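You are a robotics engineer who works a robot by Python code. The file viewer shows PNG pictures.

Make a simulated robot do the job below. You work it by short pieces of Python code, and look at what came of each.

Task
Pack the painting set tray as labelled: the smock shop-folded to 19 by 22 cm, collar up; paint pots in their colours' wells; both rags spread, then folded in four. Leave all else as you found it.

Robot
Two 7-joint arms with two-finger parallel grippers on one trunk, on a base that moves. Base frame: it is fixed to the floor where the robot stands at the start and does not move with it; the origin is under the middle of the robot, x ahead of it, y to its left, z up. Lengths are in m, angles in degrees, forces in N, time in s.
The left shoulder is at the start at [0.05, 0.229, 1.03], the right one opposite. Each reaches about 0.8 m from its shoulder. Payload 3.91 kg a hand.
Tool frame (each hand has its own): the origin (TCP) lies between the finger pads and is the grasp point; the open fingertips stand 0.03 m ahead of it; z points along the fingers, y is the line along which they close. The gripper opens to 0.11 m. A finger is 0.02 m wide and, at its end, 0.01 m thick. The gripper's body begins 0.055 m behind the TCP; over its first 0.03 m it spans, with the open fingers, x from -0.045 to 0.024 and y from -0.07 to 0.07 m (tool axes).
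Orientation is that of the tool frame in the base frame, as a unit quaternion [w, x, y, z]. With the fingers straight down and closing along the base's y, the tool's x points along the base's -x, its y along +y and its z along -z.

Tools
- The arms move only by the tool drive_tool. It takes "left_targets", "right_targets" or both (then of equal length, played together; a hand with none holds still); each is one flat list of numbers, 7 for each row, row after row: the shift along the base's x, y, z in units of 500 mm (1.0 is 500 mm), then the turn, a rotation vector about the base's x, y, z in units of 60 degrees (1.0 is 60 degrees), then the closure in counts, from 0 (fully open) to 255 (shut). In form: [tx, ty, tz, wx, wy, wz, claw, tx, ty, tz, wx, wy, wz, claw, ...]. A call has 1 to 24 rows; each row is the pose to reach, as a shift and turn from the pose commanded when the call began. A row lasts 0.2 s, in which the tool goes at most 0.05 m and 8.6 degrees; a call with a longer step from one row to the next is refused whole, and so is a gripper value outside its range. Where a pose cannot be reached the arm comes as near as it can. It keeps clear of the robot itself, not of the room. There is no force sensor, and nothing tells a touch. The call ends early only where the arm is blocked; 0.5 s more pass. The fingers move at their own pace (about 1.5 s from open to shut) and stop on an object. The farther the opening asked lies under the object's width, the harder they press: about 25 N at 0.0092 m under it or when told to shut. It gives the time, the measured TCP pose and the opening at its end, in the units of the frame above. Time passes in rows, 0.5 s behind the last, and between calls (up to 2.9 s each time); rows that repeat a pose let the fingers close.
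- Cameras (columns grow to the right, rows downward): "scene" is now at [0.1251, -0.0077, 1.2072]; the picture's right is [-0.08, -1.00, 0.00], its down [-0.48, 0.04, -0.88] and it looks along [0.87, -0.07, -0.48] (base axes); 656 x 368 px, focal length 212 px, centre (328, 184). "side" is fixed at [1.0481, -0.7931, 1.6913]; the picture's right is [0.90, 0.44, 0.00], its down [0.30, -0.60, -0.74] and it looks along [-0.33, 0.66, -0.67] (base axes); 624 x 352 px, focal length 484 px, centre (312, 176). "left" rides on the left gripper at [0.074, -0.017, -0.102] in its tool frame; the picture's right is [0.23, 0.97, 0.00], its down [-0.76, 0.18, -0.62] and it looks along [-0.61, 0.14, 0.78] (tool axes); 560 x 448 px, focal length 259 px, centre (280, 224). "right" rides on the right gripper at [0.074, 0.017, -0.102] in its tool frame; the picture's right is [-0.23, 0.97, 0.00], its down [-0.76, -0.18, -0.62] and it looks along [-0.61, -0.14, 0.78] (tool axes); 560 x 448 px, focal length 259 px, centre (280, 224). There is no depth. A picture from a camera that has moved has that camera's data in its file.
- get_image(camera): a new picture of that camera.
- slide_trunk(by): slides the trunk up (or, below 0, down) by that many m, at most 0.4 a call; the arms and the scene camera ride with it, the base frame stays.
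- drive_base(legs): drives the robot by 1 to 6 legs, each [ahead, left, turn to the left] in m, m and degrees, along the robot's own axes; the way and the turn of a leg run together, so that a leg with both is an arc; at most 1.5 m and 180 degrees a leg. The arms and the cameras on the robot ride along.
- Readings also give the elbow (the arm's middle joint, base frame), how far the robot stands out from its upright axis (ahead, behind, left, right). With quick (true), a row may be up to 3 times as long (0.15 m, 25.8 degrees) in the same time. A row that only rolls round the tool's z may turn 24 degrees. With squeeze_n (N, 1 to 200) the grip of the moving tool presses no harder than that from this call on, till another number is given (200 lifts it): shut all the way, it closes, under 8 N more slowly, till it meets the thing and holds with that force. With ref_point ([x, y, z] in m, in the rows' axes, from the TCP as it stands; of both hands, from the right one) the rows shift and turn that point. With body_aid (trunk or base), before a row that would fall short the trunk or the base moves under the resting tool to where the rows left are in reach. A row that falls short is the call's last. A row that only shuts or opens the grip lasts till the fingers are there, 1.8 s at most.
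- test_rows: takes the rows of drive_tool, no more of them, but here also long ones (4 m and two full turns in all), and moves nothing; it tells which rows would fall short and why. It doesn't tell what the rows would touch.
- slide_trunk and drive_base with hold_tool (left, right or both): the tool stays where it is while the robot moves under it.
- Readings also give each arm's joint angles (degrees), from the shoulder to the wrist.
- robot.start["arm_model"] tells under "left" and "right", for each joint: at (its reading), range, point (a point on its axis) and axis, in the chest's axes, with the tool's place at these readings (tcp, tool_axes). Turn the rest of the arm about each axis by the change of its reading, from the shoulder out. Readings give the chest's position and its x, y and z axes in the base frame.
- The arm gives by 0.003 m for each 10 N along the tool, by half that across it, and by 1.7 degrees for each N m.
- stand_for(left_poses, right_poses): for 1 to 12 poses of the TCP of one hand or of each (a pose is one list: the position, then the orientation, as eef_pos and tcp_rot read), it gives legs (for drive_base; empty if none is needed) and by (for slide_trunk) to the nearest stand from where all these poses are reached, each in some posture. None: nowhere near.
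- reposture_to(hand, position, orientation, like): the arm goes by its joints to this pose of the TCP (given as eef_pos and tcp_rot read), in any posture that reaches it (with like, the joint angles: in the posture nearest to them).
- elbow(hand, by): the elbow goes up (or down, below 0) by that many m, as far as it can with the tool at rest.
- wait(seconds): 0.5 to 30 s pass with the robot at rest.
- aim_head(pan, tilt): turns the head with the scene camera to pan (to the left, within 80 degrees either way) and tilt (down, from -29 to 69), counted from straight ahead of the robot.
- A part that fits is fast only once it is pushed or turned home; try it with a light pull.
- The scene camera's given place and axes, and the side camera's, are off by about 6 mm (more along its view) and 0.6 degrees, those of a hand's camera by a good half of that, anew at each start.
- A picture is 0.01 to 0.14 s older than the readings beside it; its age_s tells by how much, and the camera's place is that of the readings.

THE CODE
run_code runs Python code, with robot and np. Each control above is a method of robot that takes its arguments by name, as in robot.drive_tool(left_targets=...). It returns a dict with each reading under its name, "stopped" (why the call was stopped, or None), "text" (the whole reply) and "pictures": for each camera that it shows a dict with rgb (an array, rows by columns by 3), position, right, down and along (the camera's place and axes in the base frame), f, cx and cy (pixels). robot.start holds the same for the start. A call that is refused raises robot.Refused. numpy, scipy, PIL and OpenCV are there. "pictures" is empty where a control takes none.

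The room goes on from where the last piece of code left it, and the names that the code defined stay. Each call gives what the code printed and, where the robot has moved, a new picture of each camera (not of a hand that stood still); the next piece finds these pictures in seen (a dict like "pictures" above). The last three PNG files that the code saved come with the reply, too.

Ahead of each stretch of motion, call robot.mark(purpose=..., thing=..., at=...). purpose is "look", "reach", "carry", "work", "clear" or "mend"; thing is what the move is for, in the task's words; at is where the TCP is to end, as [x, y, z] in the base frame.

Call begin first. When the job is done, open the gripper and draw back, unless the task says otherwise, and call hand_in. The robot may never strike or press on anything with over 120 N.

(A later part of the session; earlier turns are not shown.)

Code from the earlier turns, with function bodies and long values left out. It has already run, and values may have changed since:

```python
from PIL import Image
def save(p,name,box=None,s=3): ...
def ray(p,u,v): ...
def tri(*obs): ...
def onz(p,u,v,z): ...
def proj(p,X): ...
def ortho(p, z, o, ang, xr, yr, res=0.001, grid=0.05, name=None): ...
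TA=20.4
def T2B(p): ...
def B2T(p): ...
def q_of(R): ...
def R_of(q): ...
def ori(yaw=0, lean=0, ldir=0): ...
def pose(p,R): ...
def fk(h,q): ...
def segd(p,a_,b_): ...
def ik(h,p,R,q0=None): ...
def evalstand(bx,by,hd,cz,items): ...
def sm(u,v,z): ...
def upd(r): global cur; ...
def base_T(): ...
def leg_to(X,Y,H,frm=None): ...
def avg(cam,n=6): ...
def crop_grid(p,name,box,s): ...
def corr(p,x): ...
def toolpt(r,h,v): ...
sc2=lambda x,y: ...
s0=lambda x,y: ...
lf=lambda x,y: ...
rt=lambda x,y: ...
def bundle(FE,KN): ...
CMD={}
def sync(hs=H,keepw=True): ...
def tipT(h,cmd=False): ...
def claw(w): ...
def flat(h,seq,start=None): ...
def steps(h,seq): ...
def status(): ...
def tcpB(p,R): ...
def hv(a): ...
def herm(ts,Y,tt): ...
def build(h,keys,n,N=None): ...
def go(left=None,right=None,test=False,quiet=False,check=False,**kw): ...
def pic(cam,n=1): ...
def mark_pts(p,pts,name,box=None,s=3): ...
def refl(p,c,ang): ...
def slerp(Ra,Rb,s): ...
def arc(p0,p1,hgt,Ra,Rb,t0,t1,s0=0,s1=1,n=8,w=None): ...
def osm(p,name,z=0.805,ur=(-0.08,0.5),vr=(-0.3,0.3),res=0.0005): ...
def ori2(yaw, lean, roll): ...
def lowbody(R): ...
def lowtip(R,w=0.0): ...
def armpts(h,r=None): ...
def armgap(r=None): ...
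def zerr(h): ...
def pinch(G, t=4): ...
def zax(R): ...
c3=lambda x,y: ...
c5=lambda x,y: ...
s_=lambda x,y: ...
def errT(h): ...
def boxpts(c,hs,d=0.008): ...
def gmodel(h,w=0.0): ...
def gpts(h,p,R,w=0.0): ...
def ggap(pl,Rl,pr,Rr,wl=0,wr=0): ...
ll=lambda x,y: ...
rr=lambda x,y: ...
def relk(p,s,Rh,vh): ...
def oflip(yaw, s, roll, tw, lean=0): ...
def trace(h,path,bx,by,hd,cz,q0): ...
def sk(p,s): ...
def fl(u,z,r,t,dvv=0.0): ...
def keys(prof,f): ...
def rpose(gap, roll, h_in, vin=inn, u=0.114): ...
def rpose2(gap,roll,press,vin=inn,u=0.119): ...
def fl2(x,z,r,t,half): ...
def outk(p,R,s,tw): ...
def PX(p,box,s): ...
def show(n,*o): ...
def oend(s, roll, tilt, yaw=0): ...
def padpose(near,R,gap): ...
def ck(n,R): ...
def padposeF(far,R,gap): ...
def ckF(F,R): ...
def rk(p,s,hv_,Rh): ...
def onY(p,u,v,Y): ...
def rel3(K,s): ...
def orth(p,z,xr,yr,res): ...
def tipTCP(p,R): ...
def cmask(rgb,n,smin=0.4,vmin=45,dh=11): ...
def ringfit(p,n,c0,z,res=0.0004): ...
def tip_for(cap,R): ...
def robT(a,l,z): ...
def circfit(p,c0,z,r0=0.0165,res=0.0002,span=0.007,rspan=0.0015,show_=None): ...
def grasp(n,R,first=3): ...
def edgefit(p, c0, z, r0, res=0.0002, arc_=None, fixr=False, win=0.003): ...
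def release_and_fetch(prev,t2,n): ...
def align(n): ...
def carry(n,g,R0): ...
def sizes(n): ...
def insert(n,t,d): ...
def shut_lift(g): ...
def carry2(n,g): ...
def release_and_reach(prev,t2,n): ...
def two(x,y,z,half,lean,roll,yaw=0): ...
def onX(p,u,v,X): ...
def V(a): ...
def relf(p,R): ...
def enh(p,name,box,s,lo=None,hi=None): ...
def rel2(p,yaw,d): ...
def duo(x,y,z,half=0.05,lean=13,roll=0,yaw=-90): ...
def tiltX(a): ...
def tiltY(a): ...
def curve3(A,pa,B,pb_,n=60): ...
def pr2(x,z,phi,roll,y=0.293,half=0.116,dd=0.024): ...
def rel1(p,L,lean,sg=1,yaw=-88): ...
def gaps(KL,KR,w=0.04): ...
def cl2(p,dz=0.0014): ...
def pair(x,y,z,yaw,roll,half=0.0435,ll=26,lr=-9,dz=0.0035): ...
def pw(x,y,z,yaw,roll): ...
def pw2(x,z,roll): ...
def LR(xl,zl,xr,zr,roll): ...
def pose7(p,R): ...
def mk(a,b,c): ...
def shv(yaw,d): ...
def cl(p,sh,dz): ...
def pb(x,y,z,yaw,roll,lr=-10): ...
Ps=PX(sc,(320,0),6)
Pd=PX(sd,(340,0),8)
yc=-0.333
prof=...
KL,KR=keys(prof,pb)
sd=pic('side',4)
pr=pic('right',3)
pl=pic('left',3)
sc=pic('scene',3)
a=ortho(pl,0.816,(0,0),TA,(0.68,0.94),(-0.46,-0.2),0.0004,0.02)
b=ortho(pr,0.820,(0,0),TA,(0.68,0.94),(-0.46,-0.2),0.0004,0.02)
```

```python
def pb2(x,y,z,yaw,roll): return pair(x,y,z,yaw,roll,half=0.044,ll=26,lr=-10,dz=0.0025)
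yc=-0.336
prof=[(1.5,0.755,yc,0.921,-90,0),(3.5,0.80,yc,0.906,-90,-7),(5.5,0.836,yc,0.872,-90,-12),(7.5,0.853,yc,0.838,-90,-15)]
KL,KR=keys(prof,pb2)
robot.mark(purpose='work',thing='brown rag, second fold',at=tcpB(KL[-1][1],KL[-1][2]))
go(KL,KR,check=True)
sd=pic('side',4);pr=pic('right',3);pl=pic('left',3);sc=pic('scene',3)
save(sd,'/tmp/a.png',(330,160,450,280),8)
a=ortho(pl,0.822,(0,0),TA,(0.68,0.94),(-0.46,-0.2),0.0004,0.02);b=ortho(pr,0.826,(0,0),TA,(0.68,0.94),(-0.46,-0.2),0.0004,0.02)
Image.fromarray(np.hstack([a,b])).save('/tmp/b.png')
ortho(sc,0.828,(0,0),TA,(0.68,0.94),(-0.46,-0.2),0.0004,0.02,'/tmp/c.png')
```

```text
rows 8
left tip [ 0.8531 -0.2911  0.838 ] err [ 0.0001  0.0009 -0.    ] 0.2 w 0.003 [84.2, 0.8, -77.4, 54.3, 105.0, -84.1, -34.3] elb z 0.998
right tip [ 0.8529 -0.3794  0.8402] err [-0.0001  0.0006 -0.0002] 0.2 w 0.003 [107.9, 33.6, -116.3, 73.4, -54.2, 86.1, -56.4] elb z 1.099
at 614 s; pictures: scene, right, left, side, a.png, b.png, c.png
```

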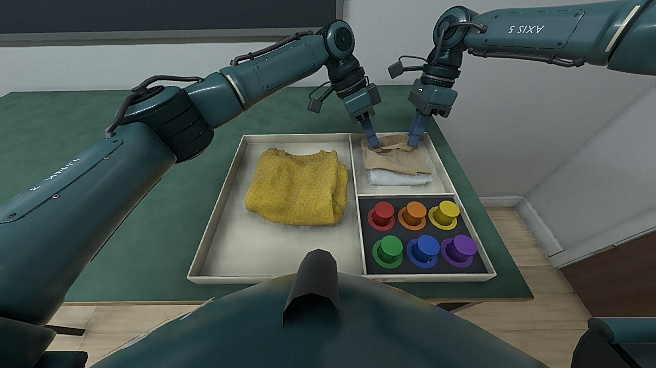

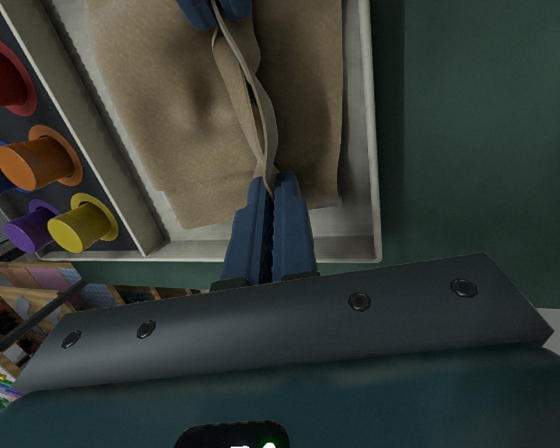

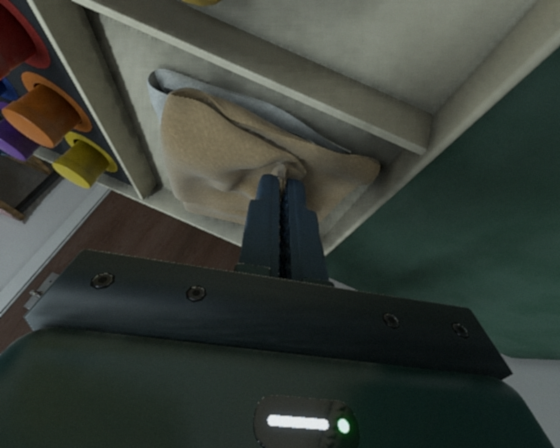

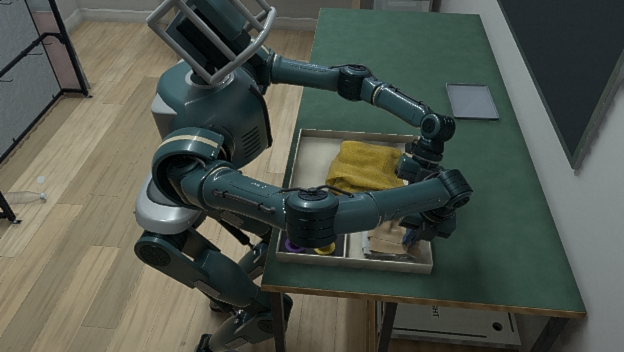

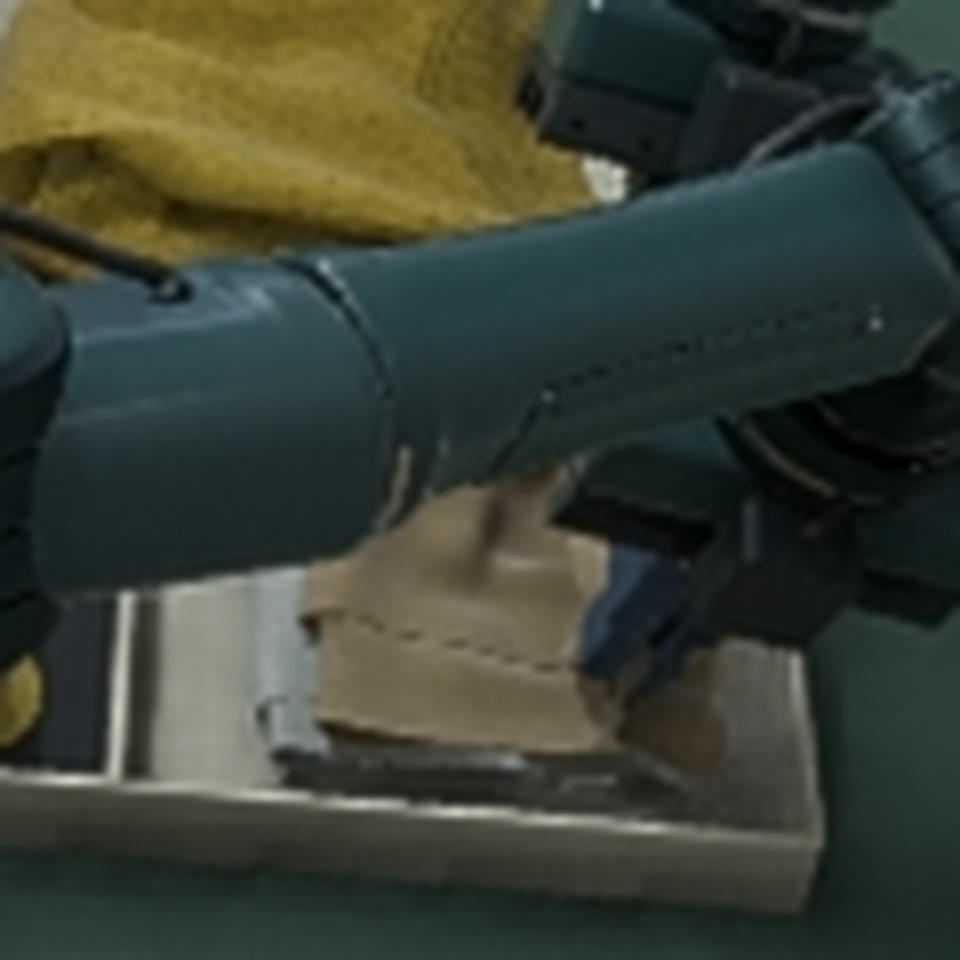

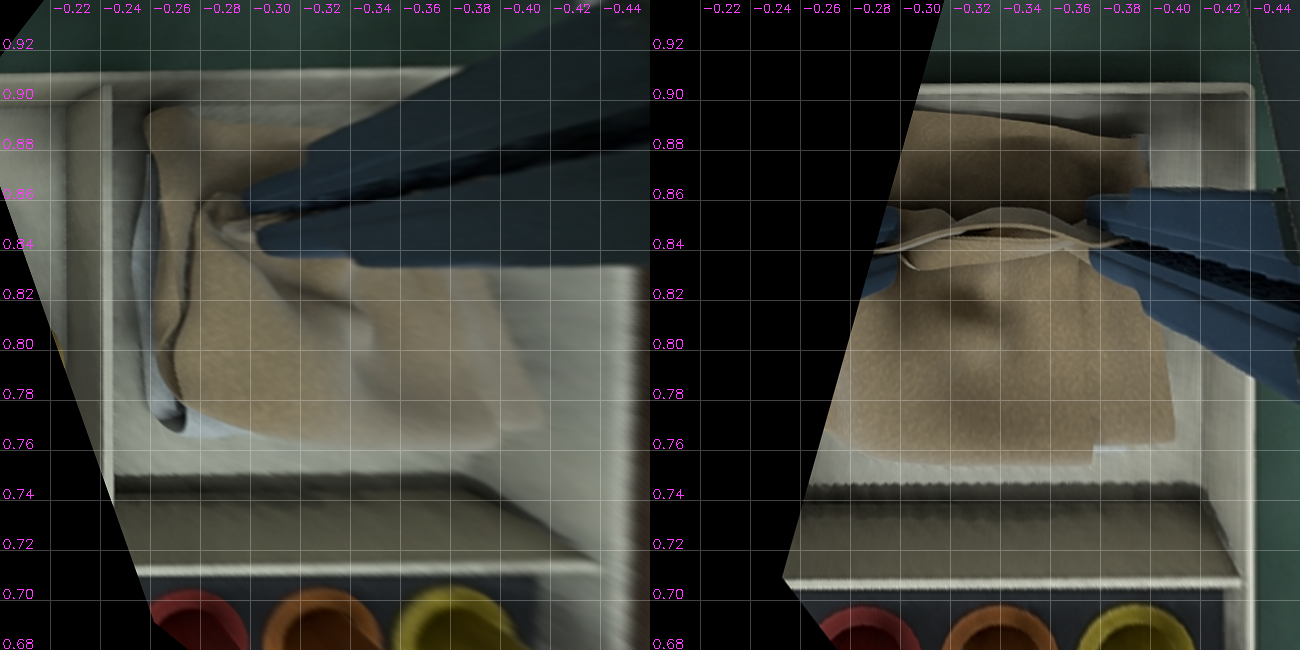

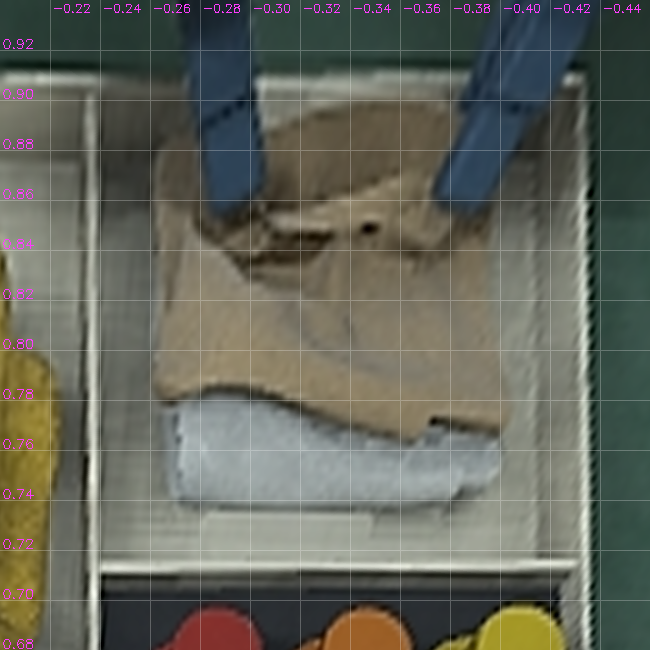

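```python
def rl(y,z,lean):
    return [(1.5,np.array([0.859,y,z]),ori2(-90,lean,-14),0.0),(3.5,np.array([0.867,y,z]),ori2(-90,lean,-10),0.016),(5.5,np.array([0.878,y,z+0.002]),ori2(-90,lean,-4),0.017),(8.5,np.array([0.882,y,z+0.06]),ori2(-90,lean,-2),0.02)]
KL=rl(-0.290,0.8335,26);KR=rl(-0.380,0.8355,-10)
gaps(KL,KR,0.02)
robot.mark(purpose='clear',thing='brown rag, folded in four',at=tcpB(KL[-1][1],KL[-1][2]))
go(KL,KR,check=True)
sd=pic('side',4);pr=pic('right',3);pl=pic('left',3);sc=pic('scene',3)
save(sd,'/tmp/a.png',(330,160,450,280),8)
a=ortho(pl,0.826,(0,0),TA,(0.68,0.94),(-0.46,-0.2),0.0004,0.02);b=ortho(pr,0.830,(0,0),TA,(0.68,0.94),(-0.46,-0.2),0.0004,0.02)
Image.fromarray(np.hstack([a,b])).save('/tmp/b.png')
ortho(sc,0.83,(0,0),TA,(0.68,0.94),(-0.46,-0.2),0.0004,0.02,'/tmp/c.png')
```

```text
[(0.089, 0.028), (0.09, 0.029), (0.09, 0.029), (0.09, 0.029), (0.09, 0.029), (0.09, 0.029), (0.09, 0.029), (0.09, 0.029)]
rows 9
left tip [ 0.8817 -0.2896  0.8931] err [-0.0001  0.0005 -0.0004] 0.4 w 0.0208 [90.9, 2.6, -77.6, 58.7, 100.6, -80.7, -33.9] elb z 1.0351
right tip [ 0.8813 -0.3794  0.8954] err [-0.0006  0.0007 -0.0001] 0.2 w 0.0205 [115.7, 35.6, -116.1, 77.7, -58.2, 80.7, -54.9] elb z 1.1321
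at 617 s; pictures: scene, right, left, side, a.png, b.png, c.png
```

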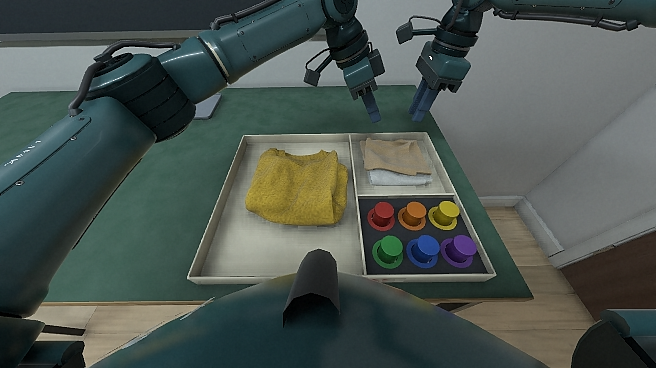

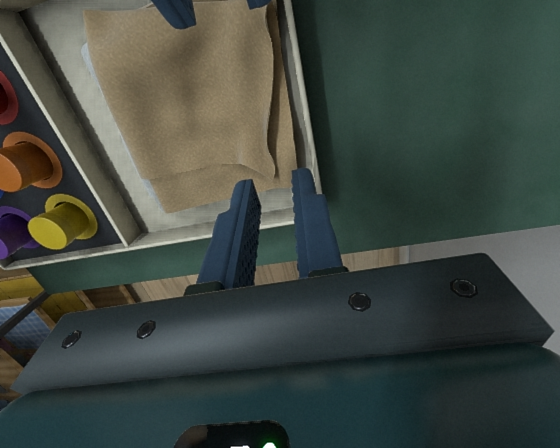

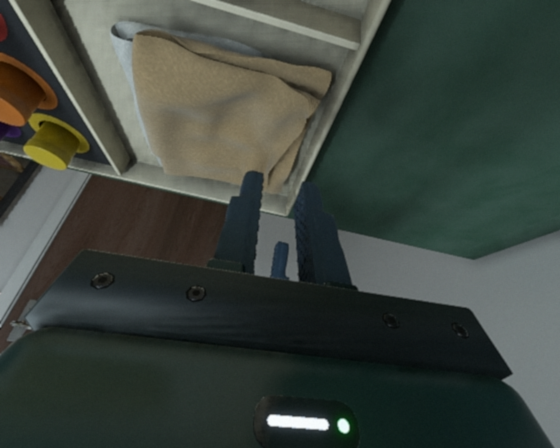

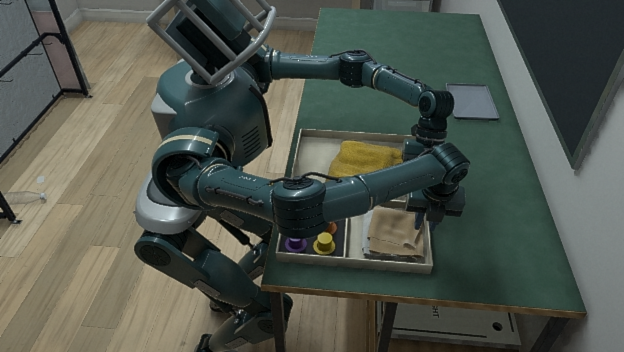

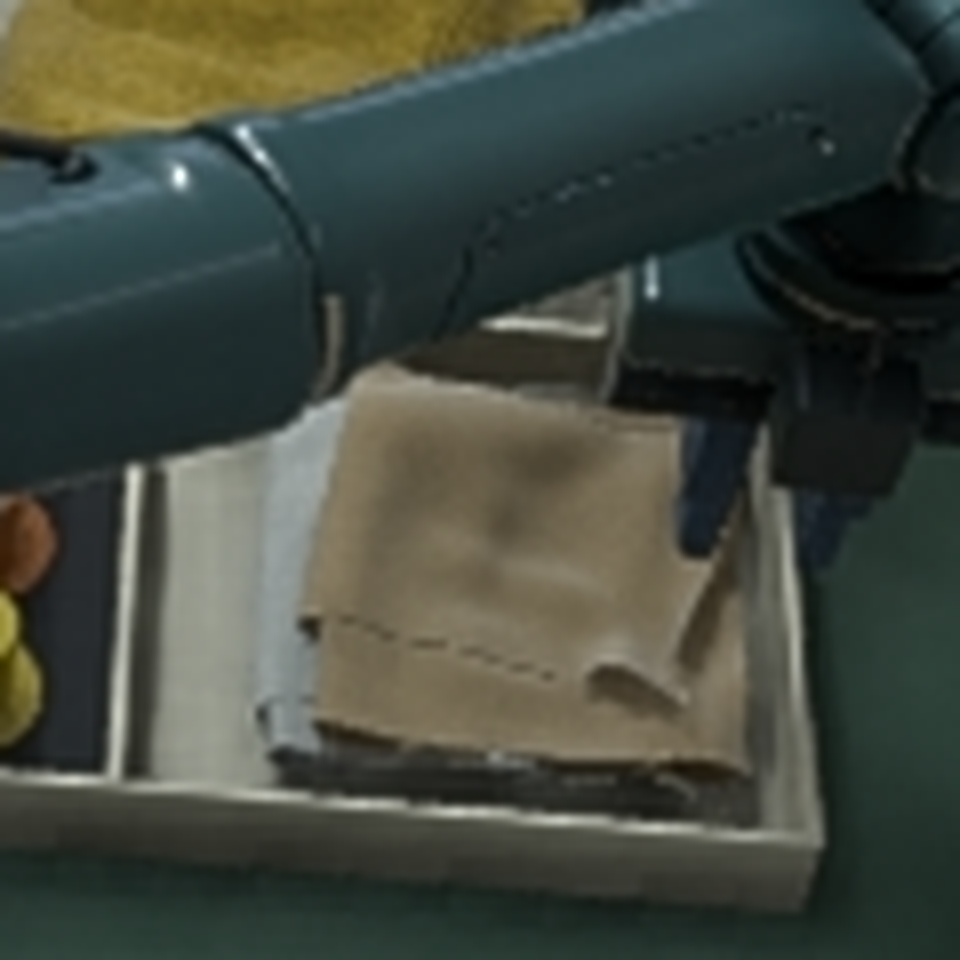

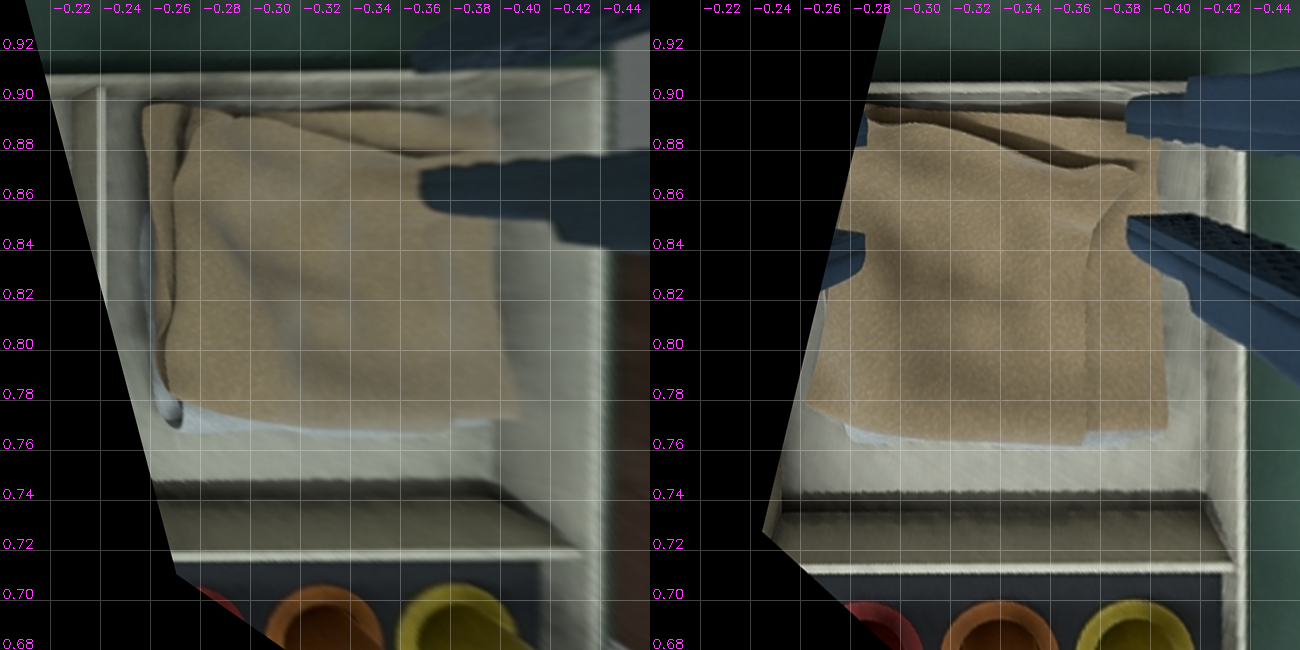

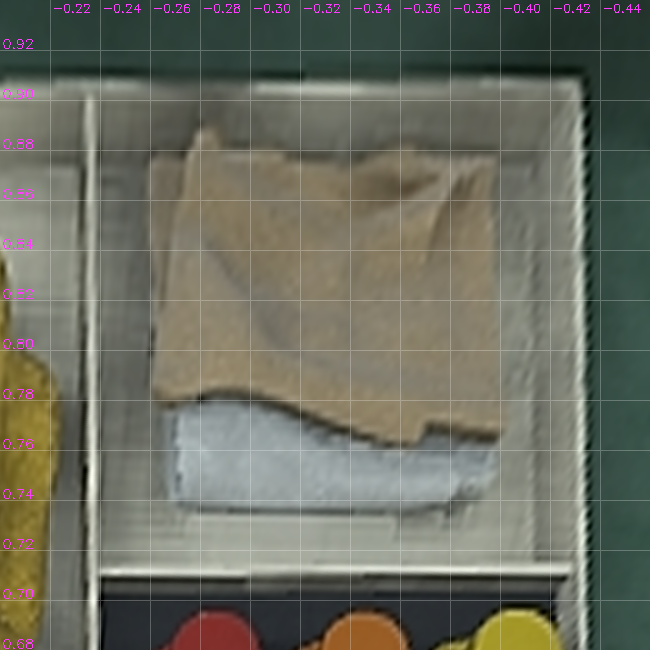

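```python
KL=[(3,np.array([0.86,-0.25,0.97]),ori2(-90,22,0),0.05),(9,np.array([0.77,-0.03,1.07]),ori2(-90,6,6),0.11)]
KR=[(3,np.array([0.86,-0.395,0.97]),ori2(-90,-8,0),0.05),(9,np.array([0.77,-0.45,1.07]),ori2(-90,-6,6),0.11)]
gaps(KL,KR,0.08)
robot.mark(purpose='clear',thing='hands away from the tray',at=tcpB(KL[-1][1],KL[-1][2]))
go(KL,KR,check=True)
sd=pic('side',5);pr=pic('right',3);pl=pic('left',4);sc=pic('scene',5)
save(sd,'/tmp/a.png',(265,115,445,285),6)
ortho(pl,0.83,(0,0),TA,(0.55,0.93),(-0.3,0.05),0.0004,0.02,'/tmp/b.png')
ortho(sc,0.83,(0,0),TA,(0.53,0.94),(-0.46,0.06),0.0005,0.05,'/tmp/c.png')
```

```text
[(0.1, 0.035), (0.121, 0.047), (0.145, 0.065), (0.18, 0.093), (0.231, 0.135), (0.289, 0.185), (0.345, 0.235), (0.392, 0.276), (0.42, 0.301)]
rows 10
left tip [ 0.7703 -0.0284  1.0695] err [ 0.0002  0.0016 -0.0005] 0.3 w 0.11 [122.5, 40.1, -84.2, 95.5, 116.5, -104.7, -28.5] elb z 1.1619
right tip [ 0.7692 -0.4496  1.07  ] err [-0.0007  0.0004  0.    ] 0.2 w 0.11 [142.5, 52.5, -111.6, 95.1, -56.8, 100.0, -48.4] elb z 1.1829
at 619 s; pictures: scene, right, left, side, a.png, b.png, c.png
```

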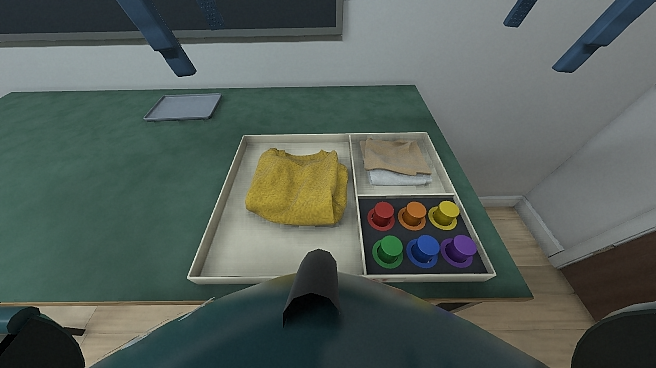

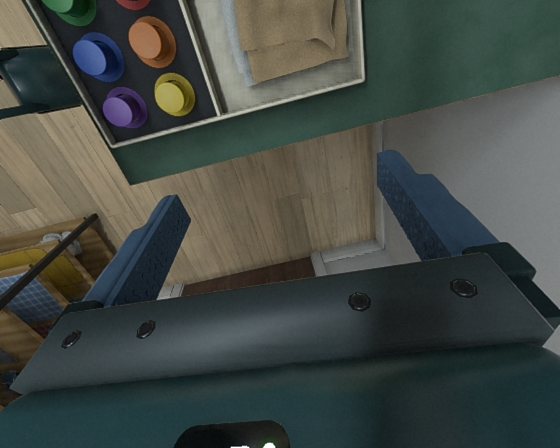

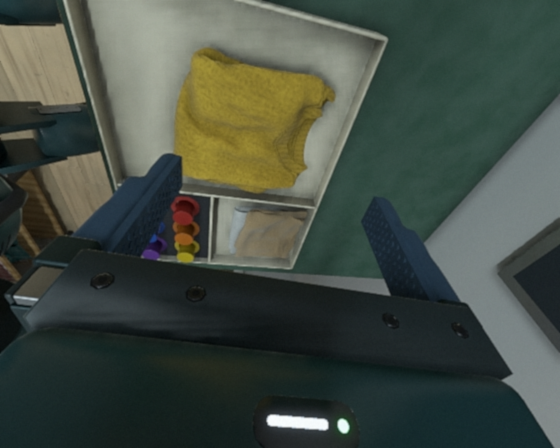

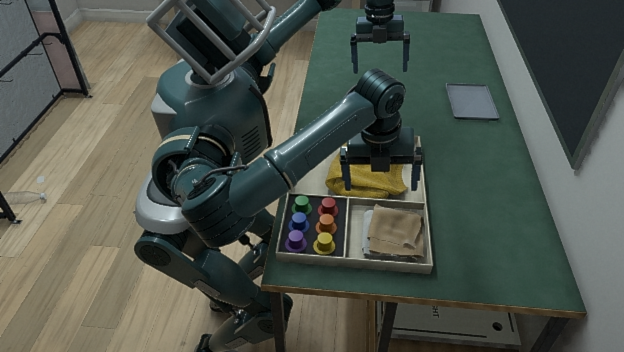

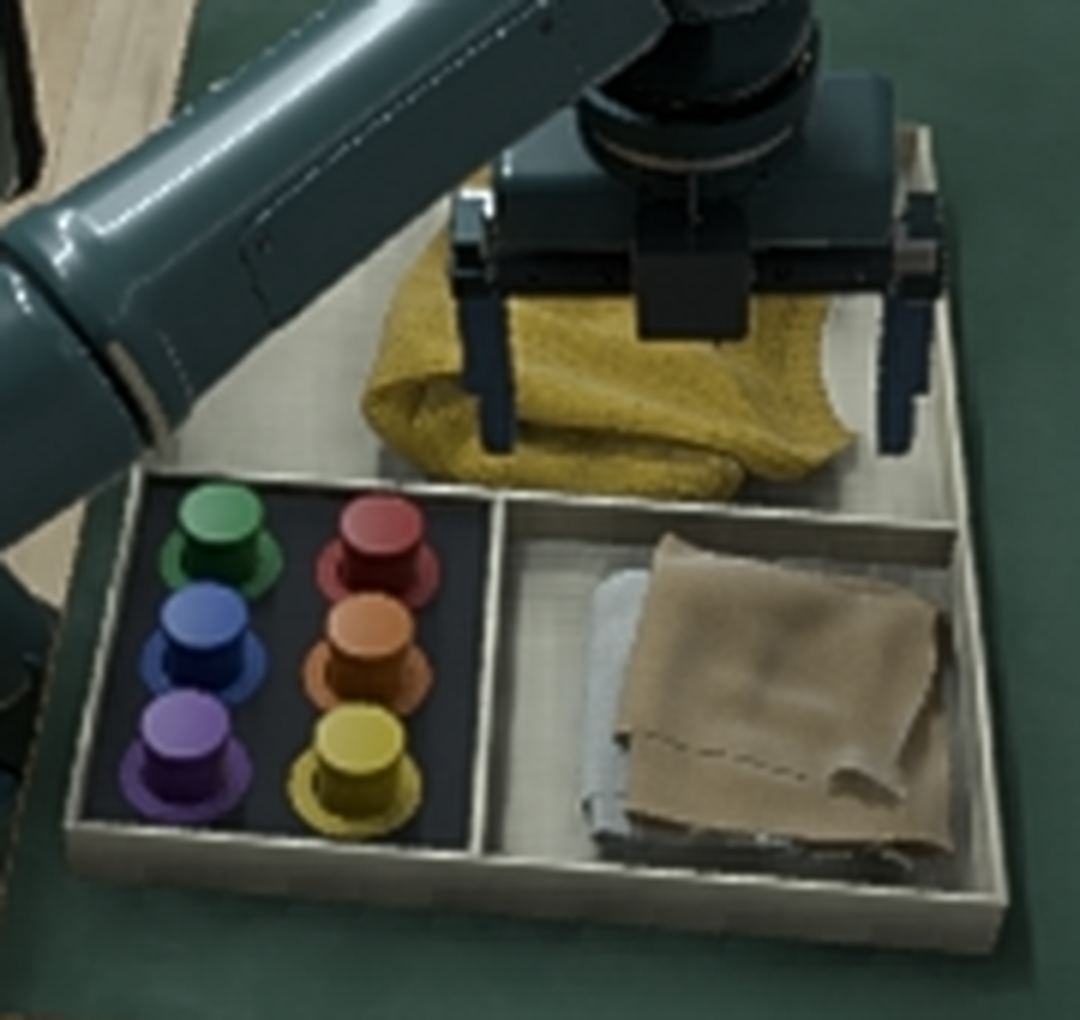

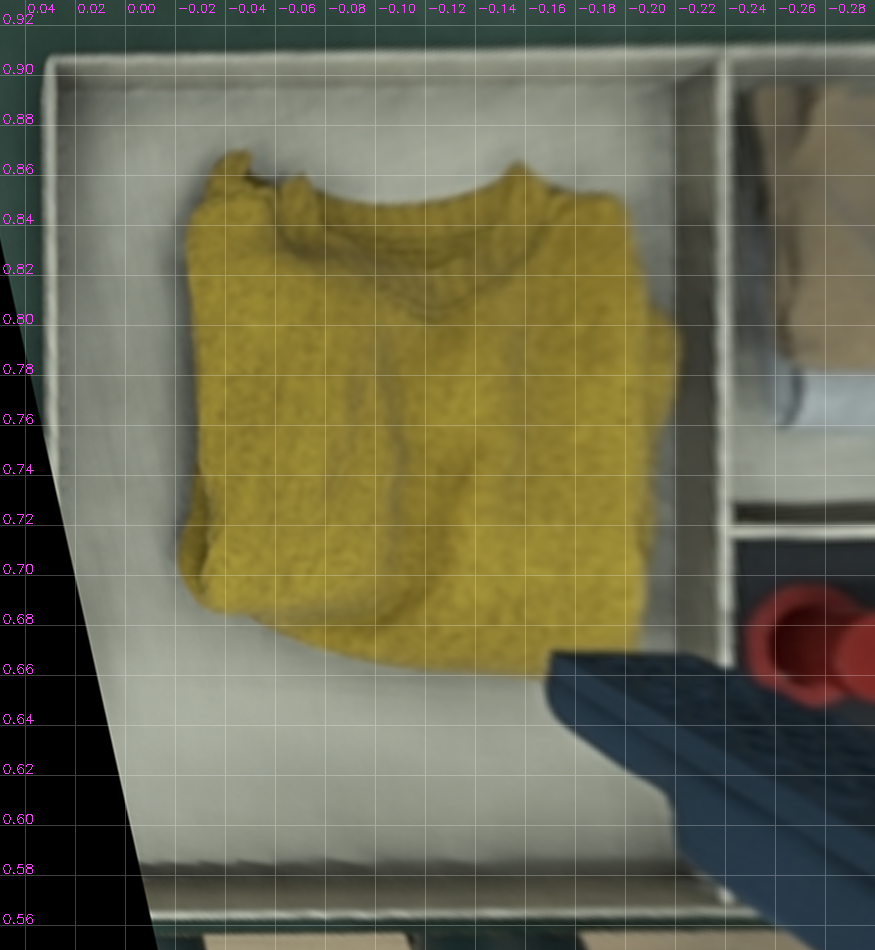

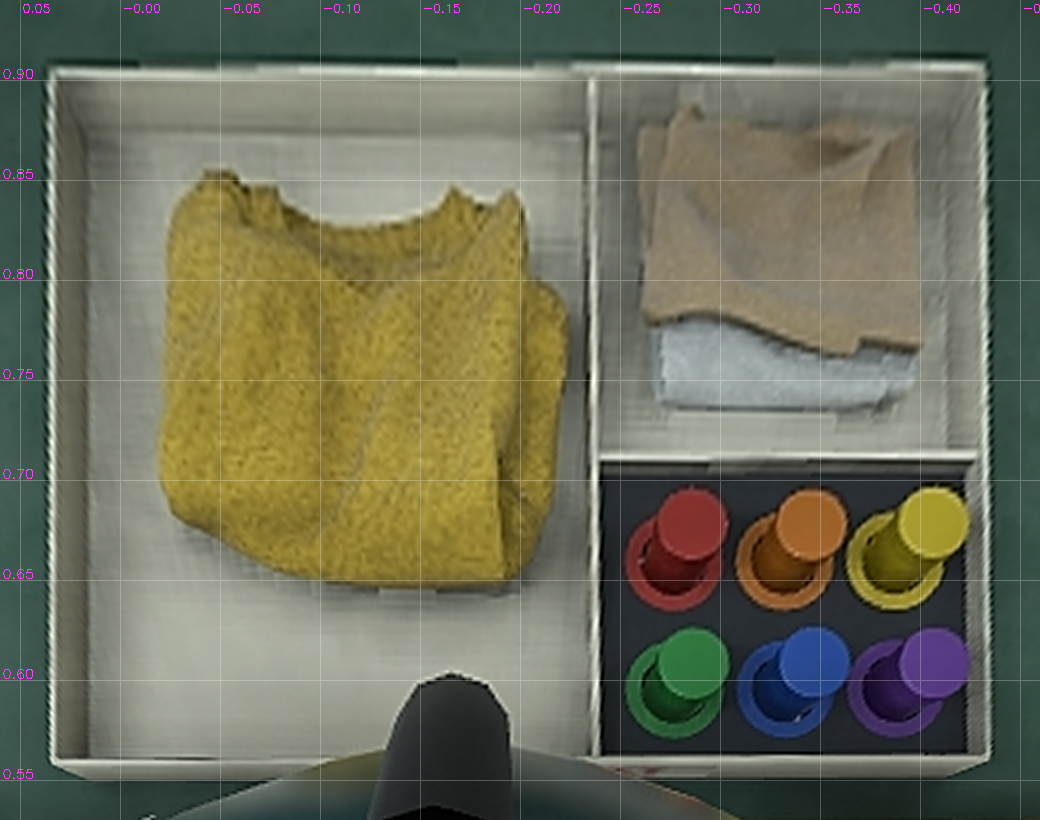

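Request:
hand_in()

```text
Handed in.
```

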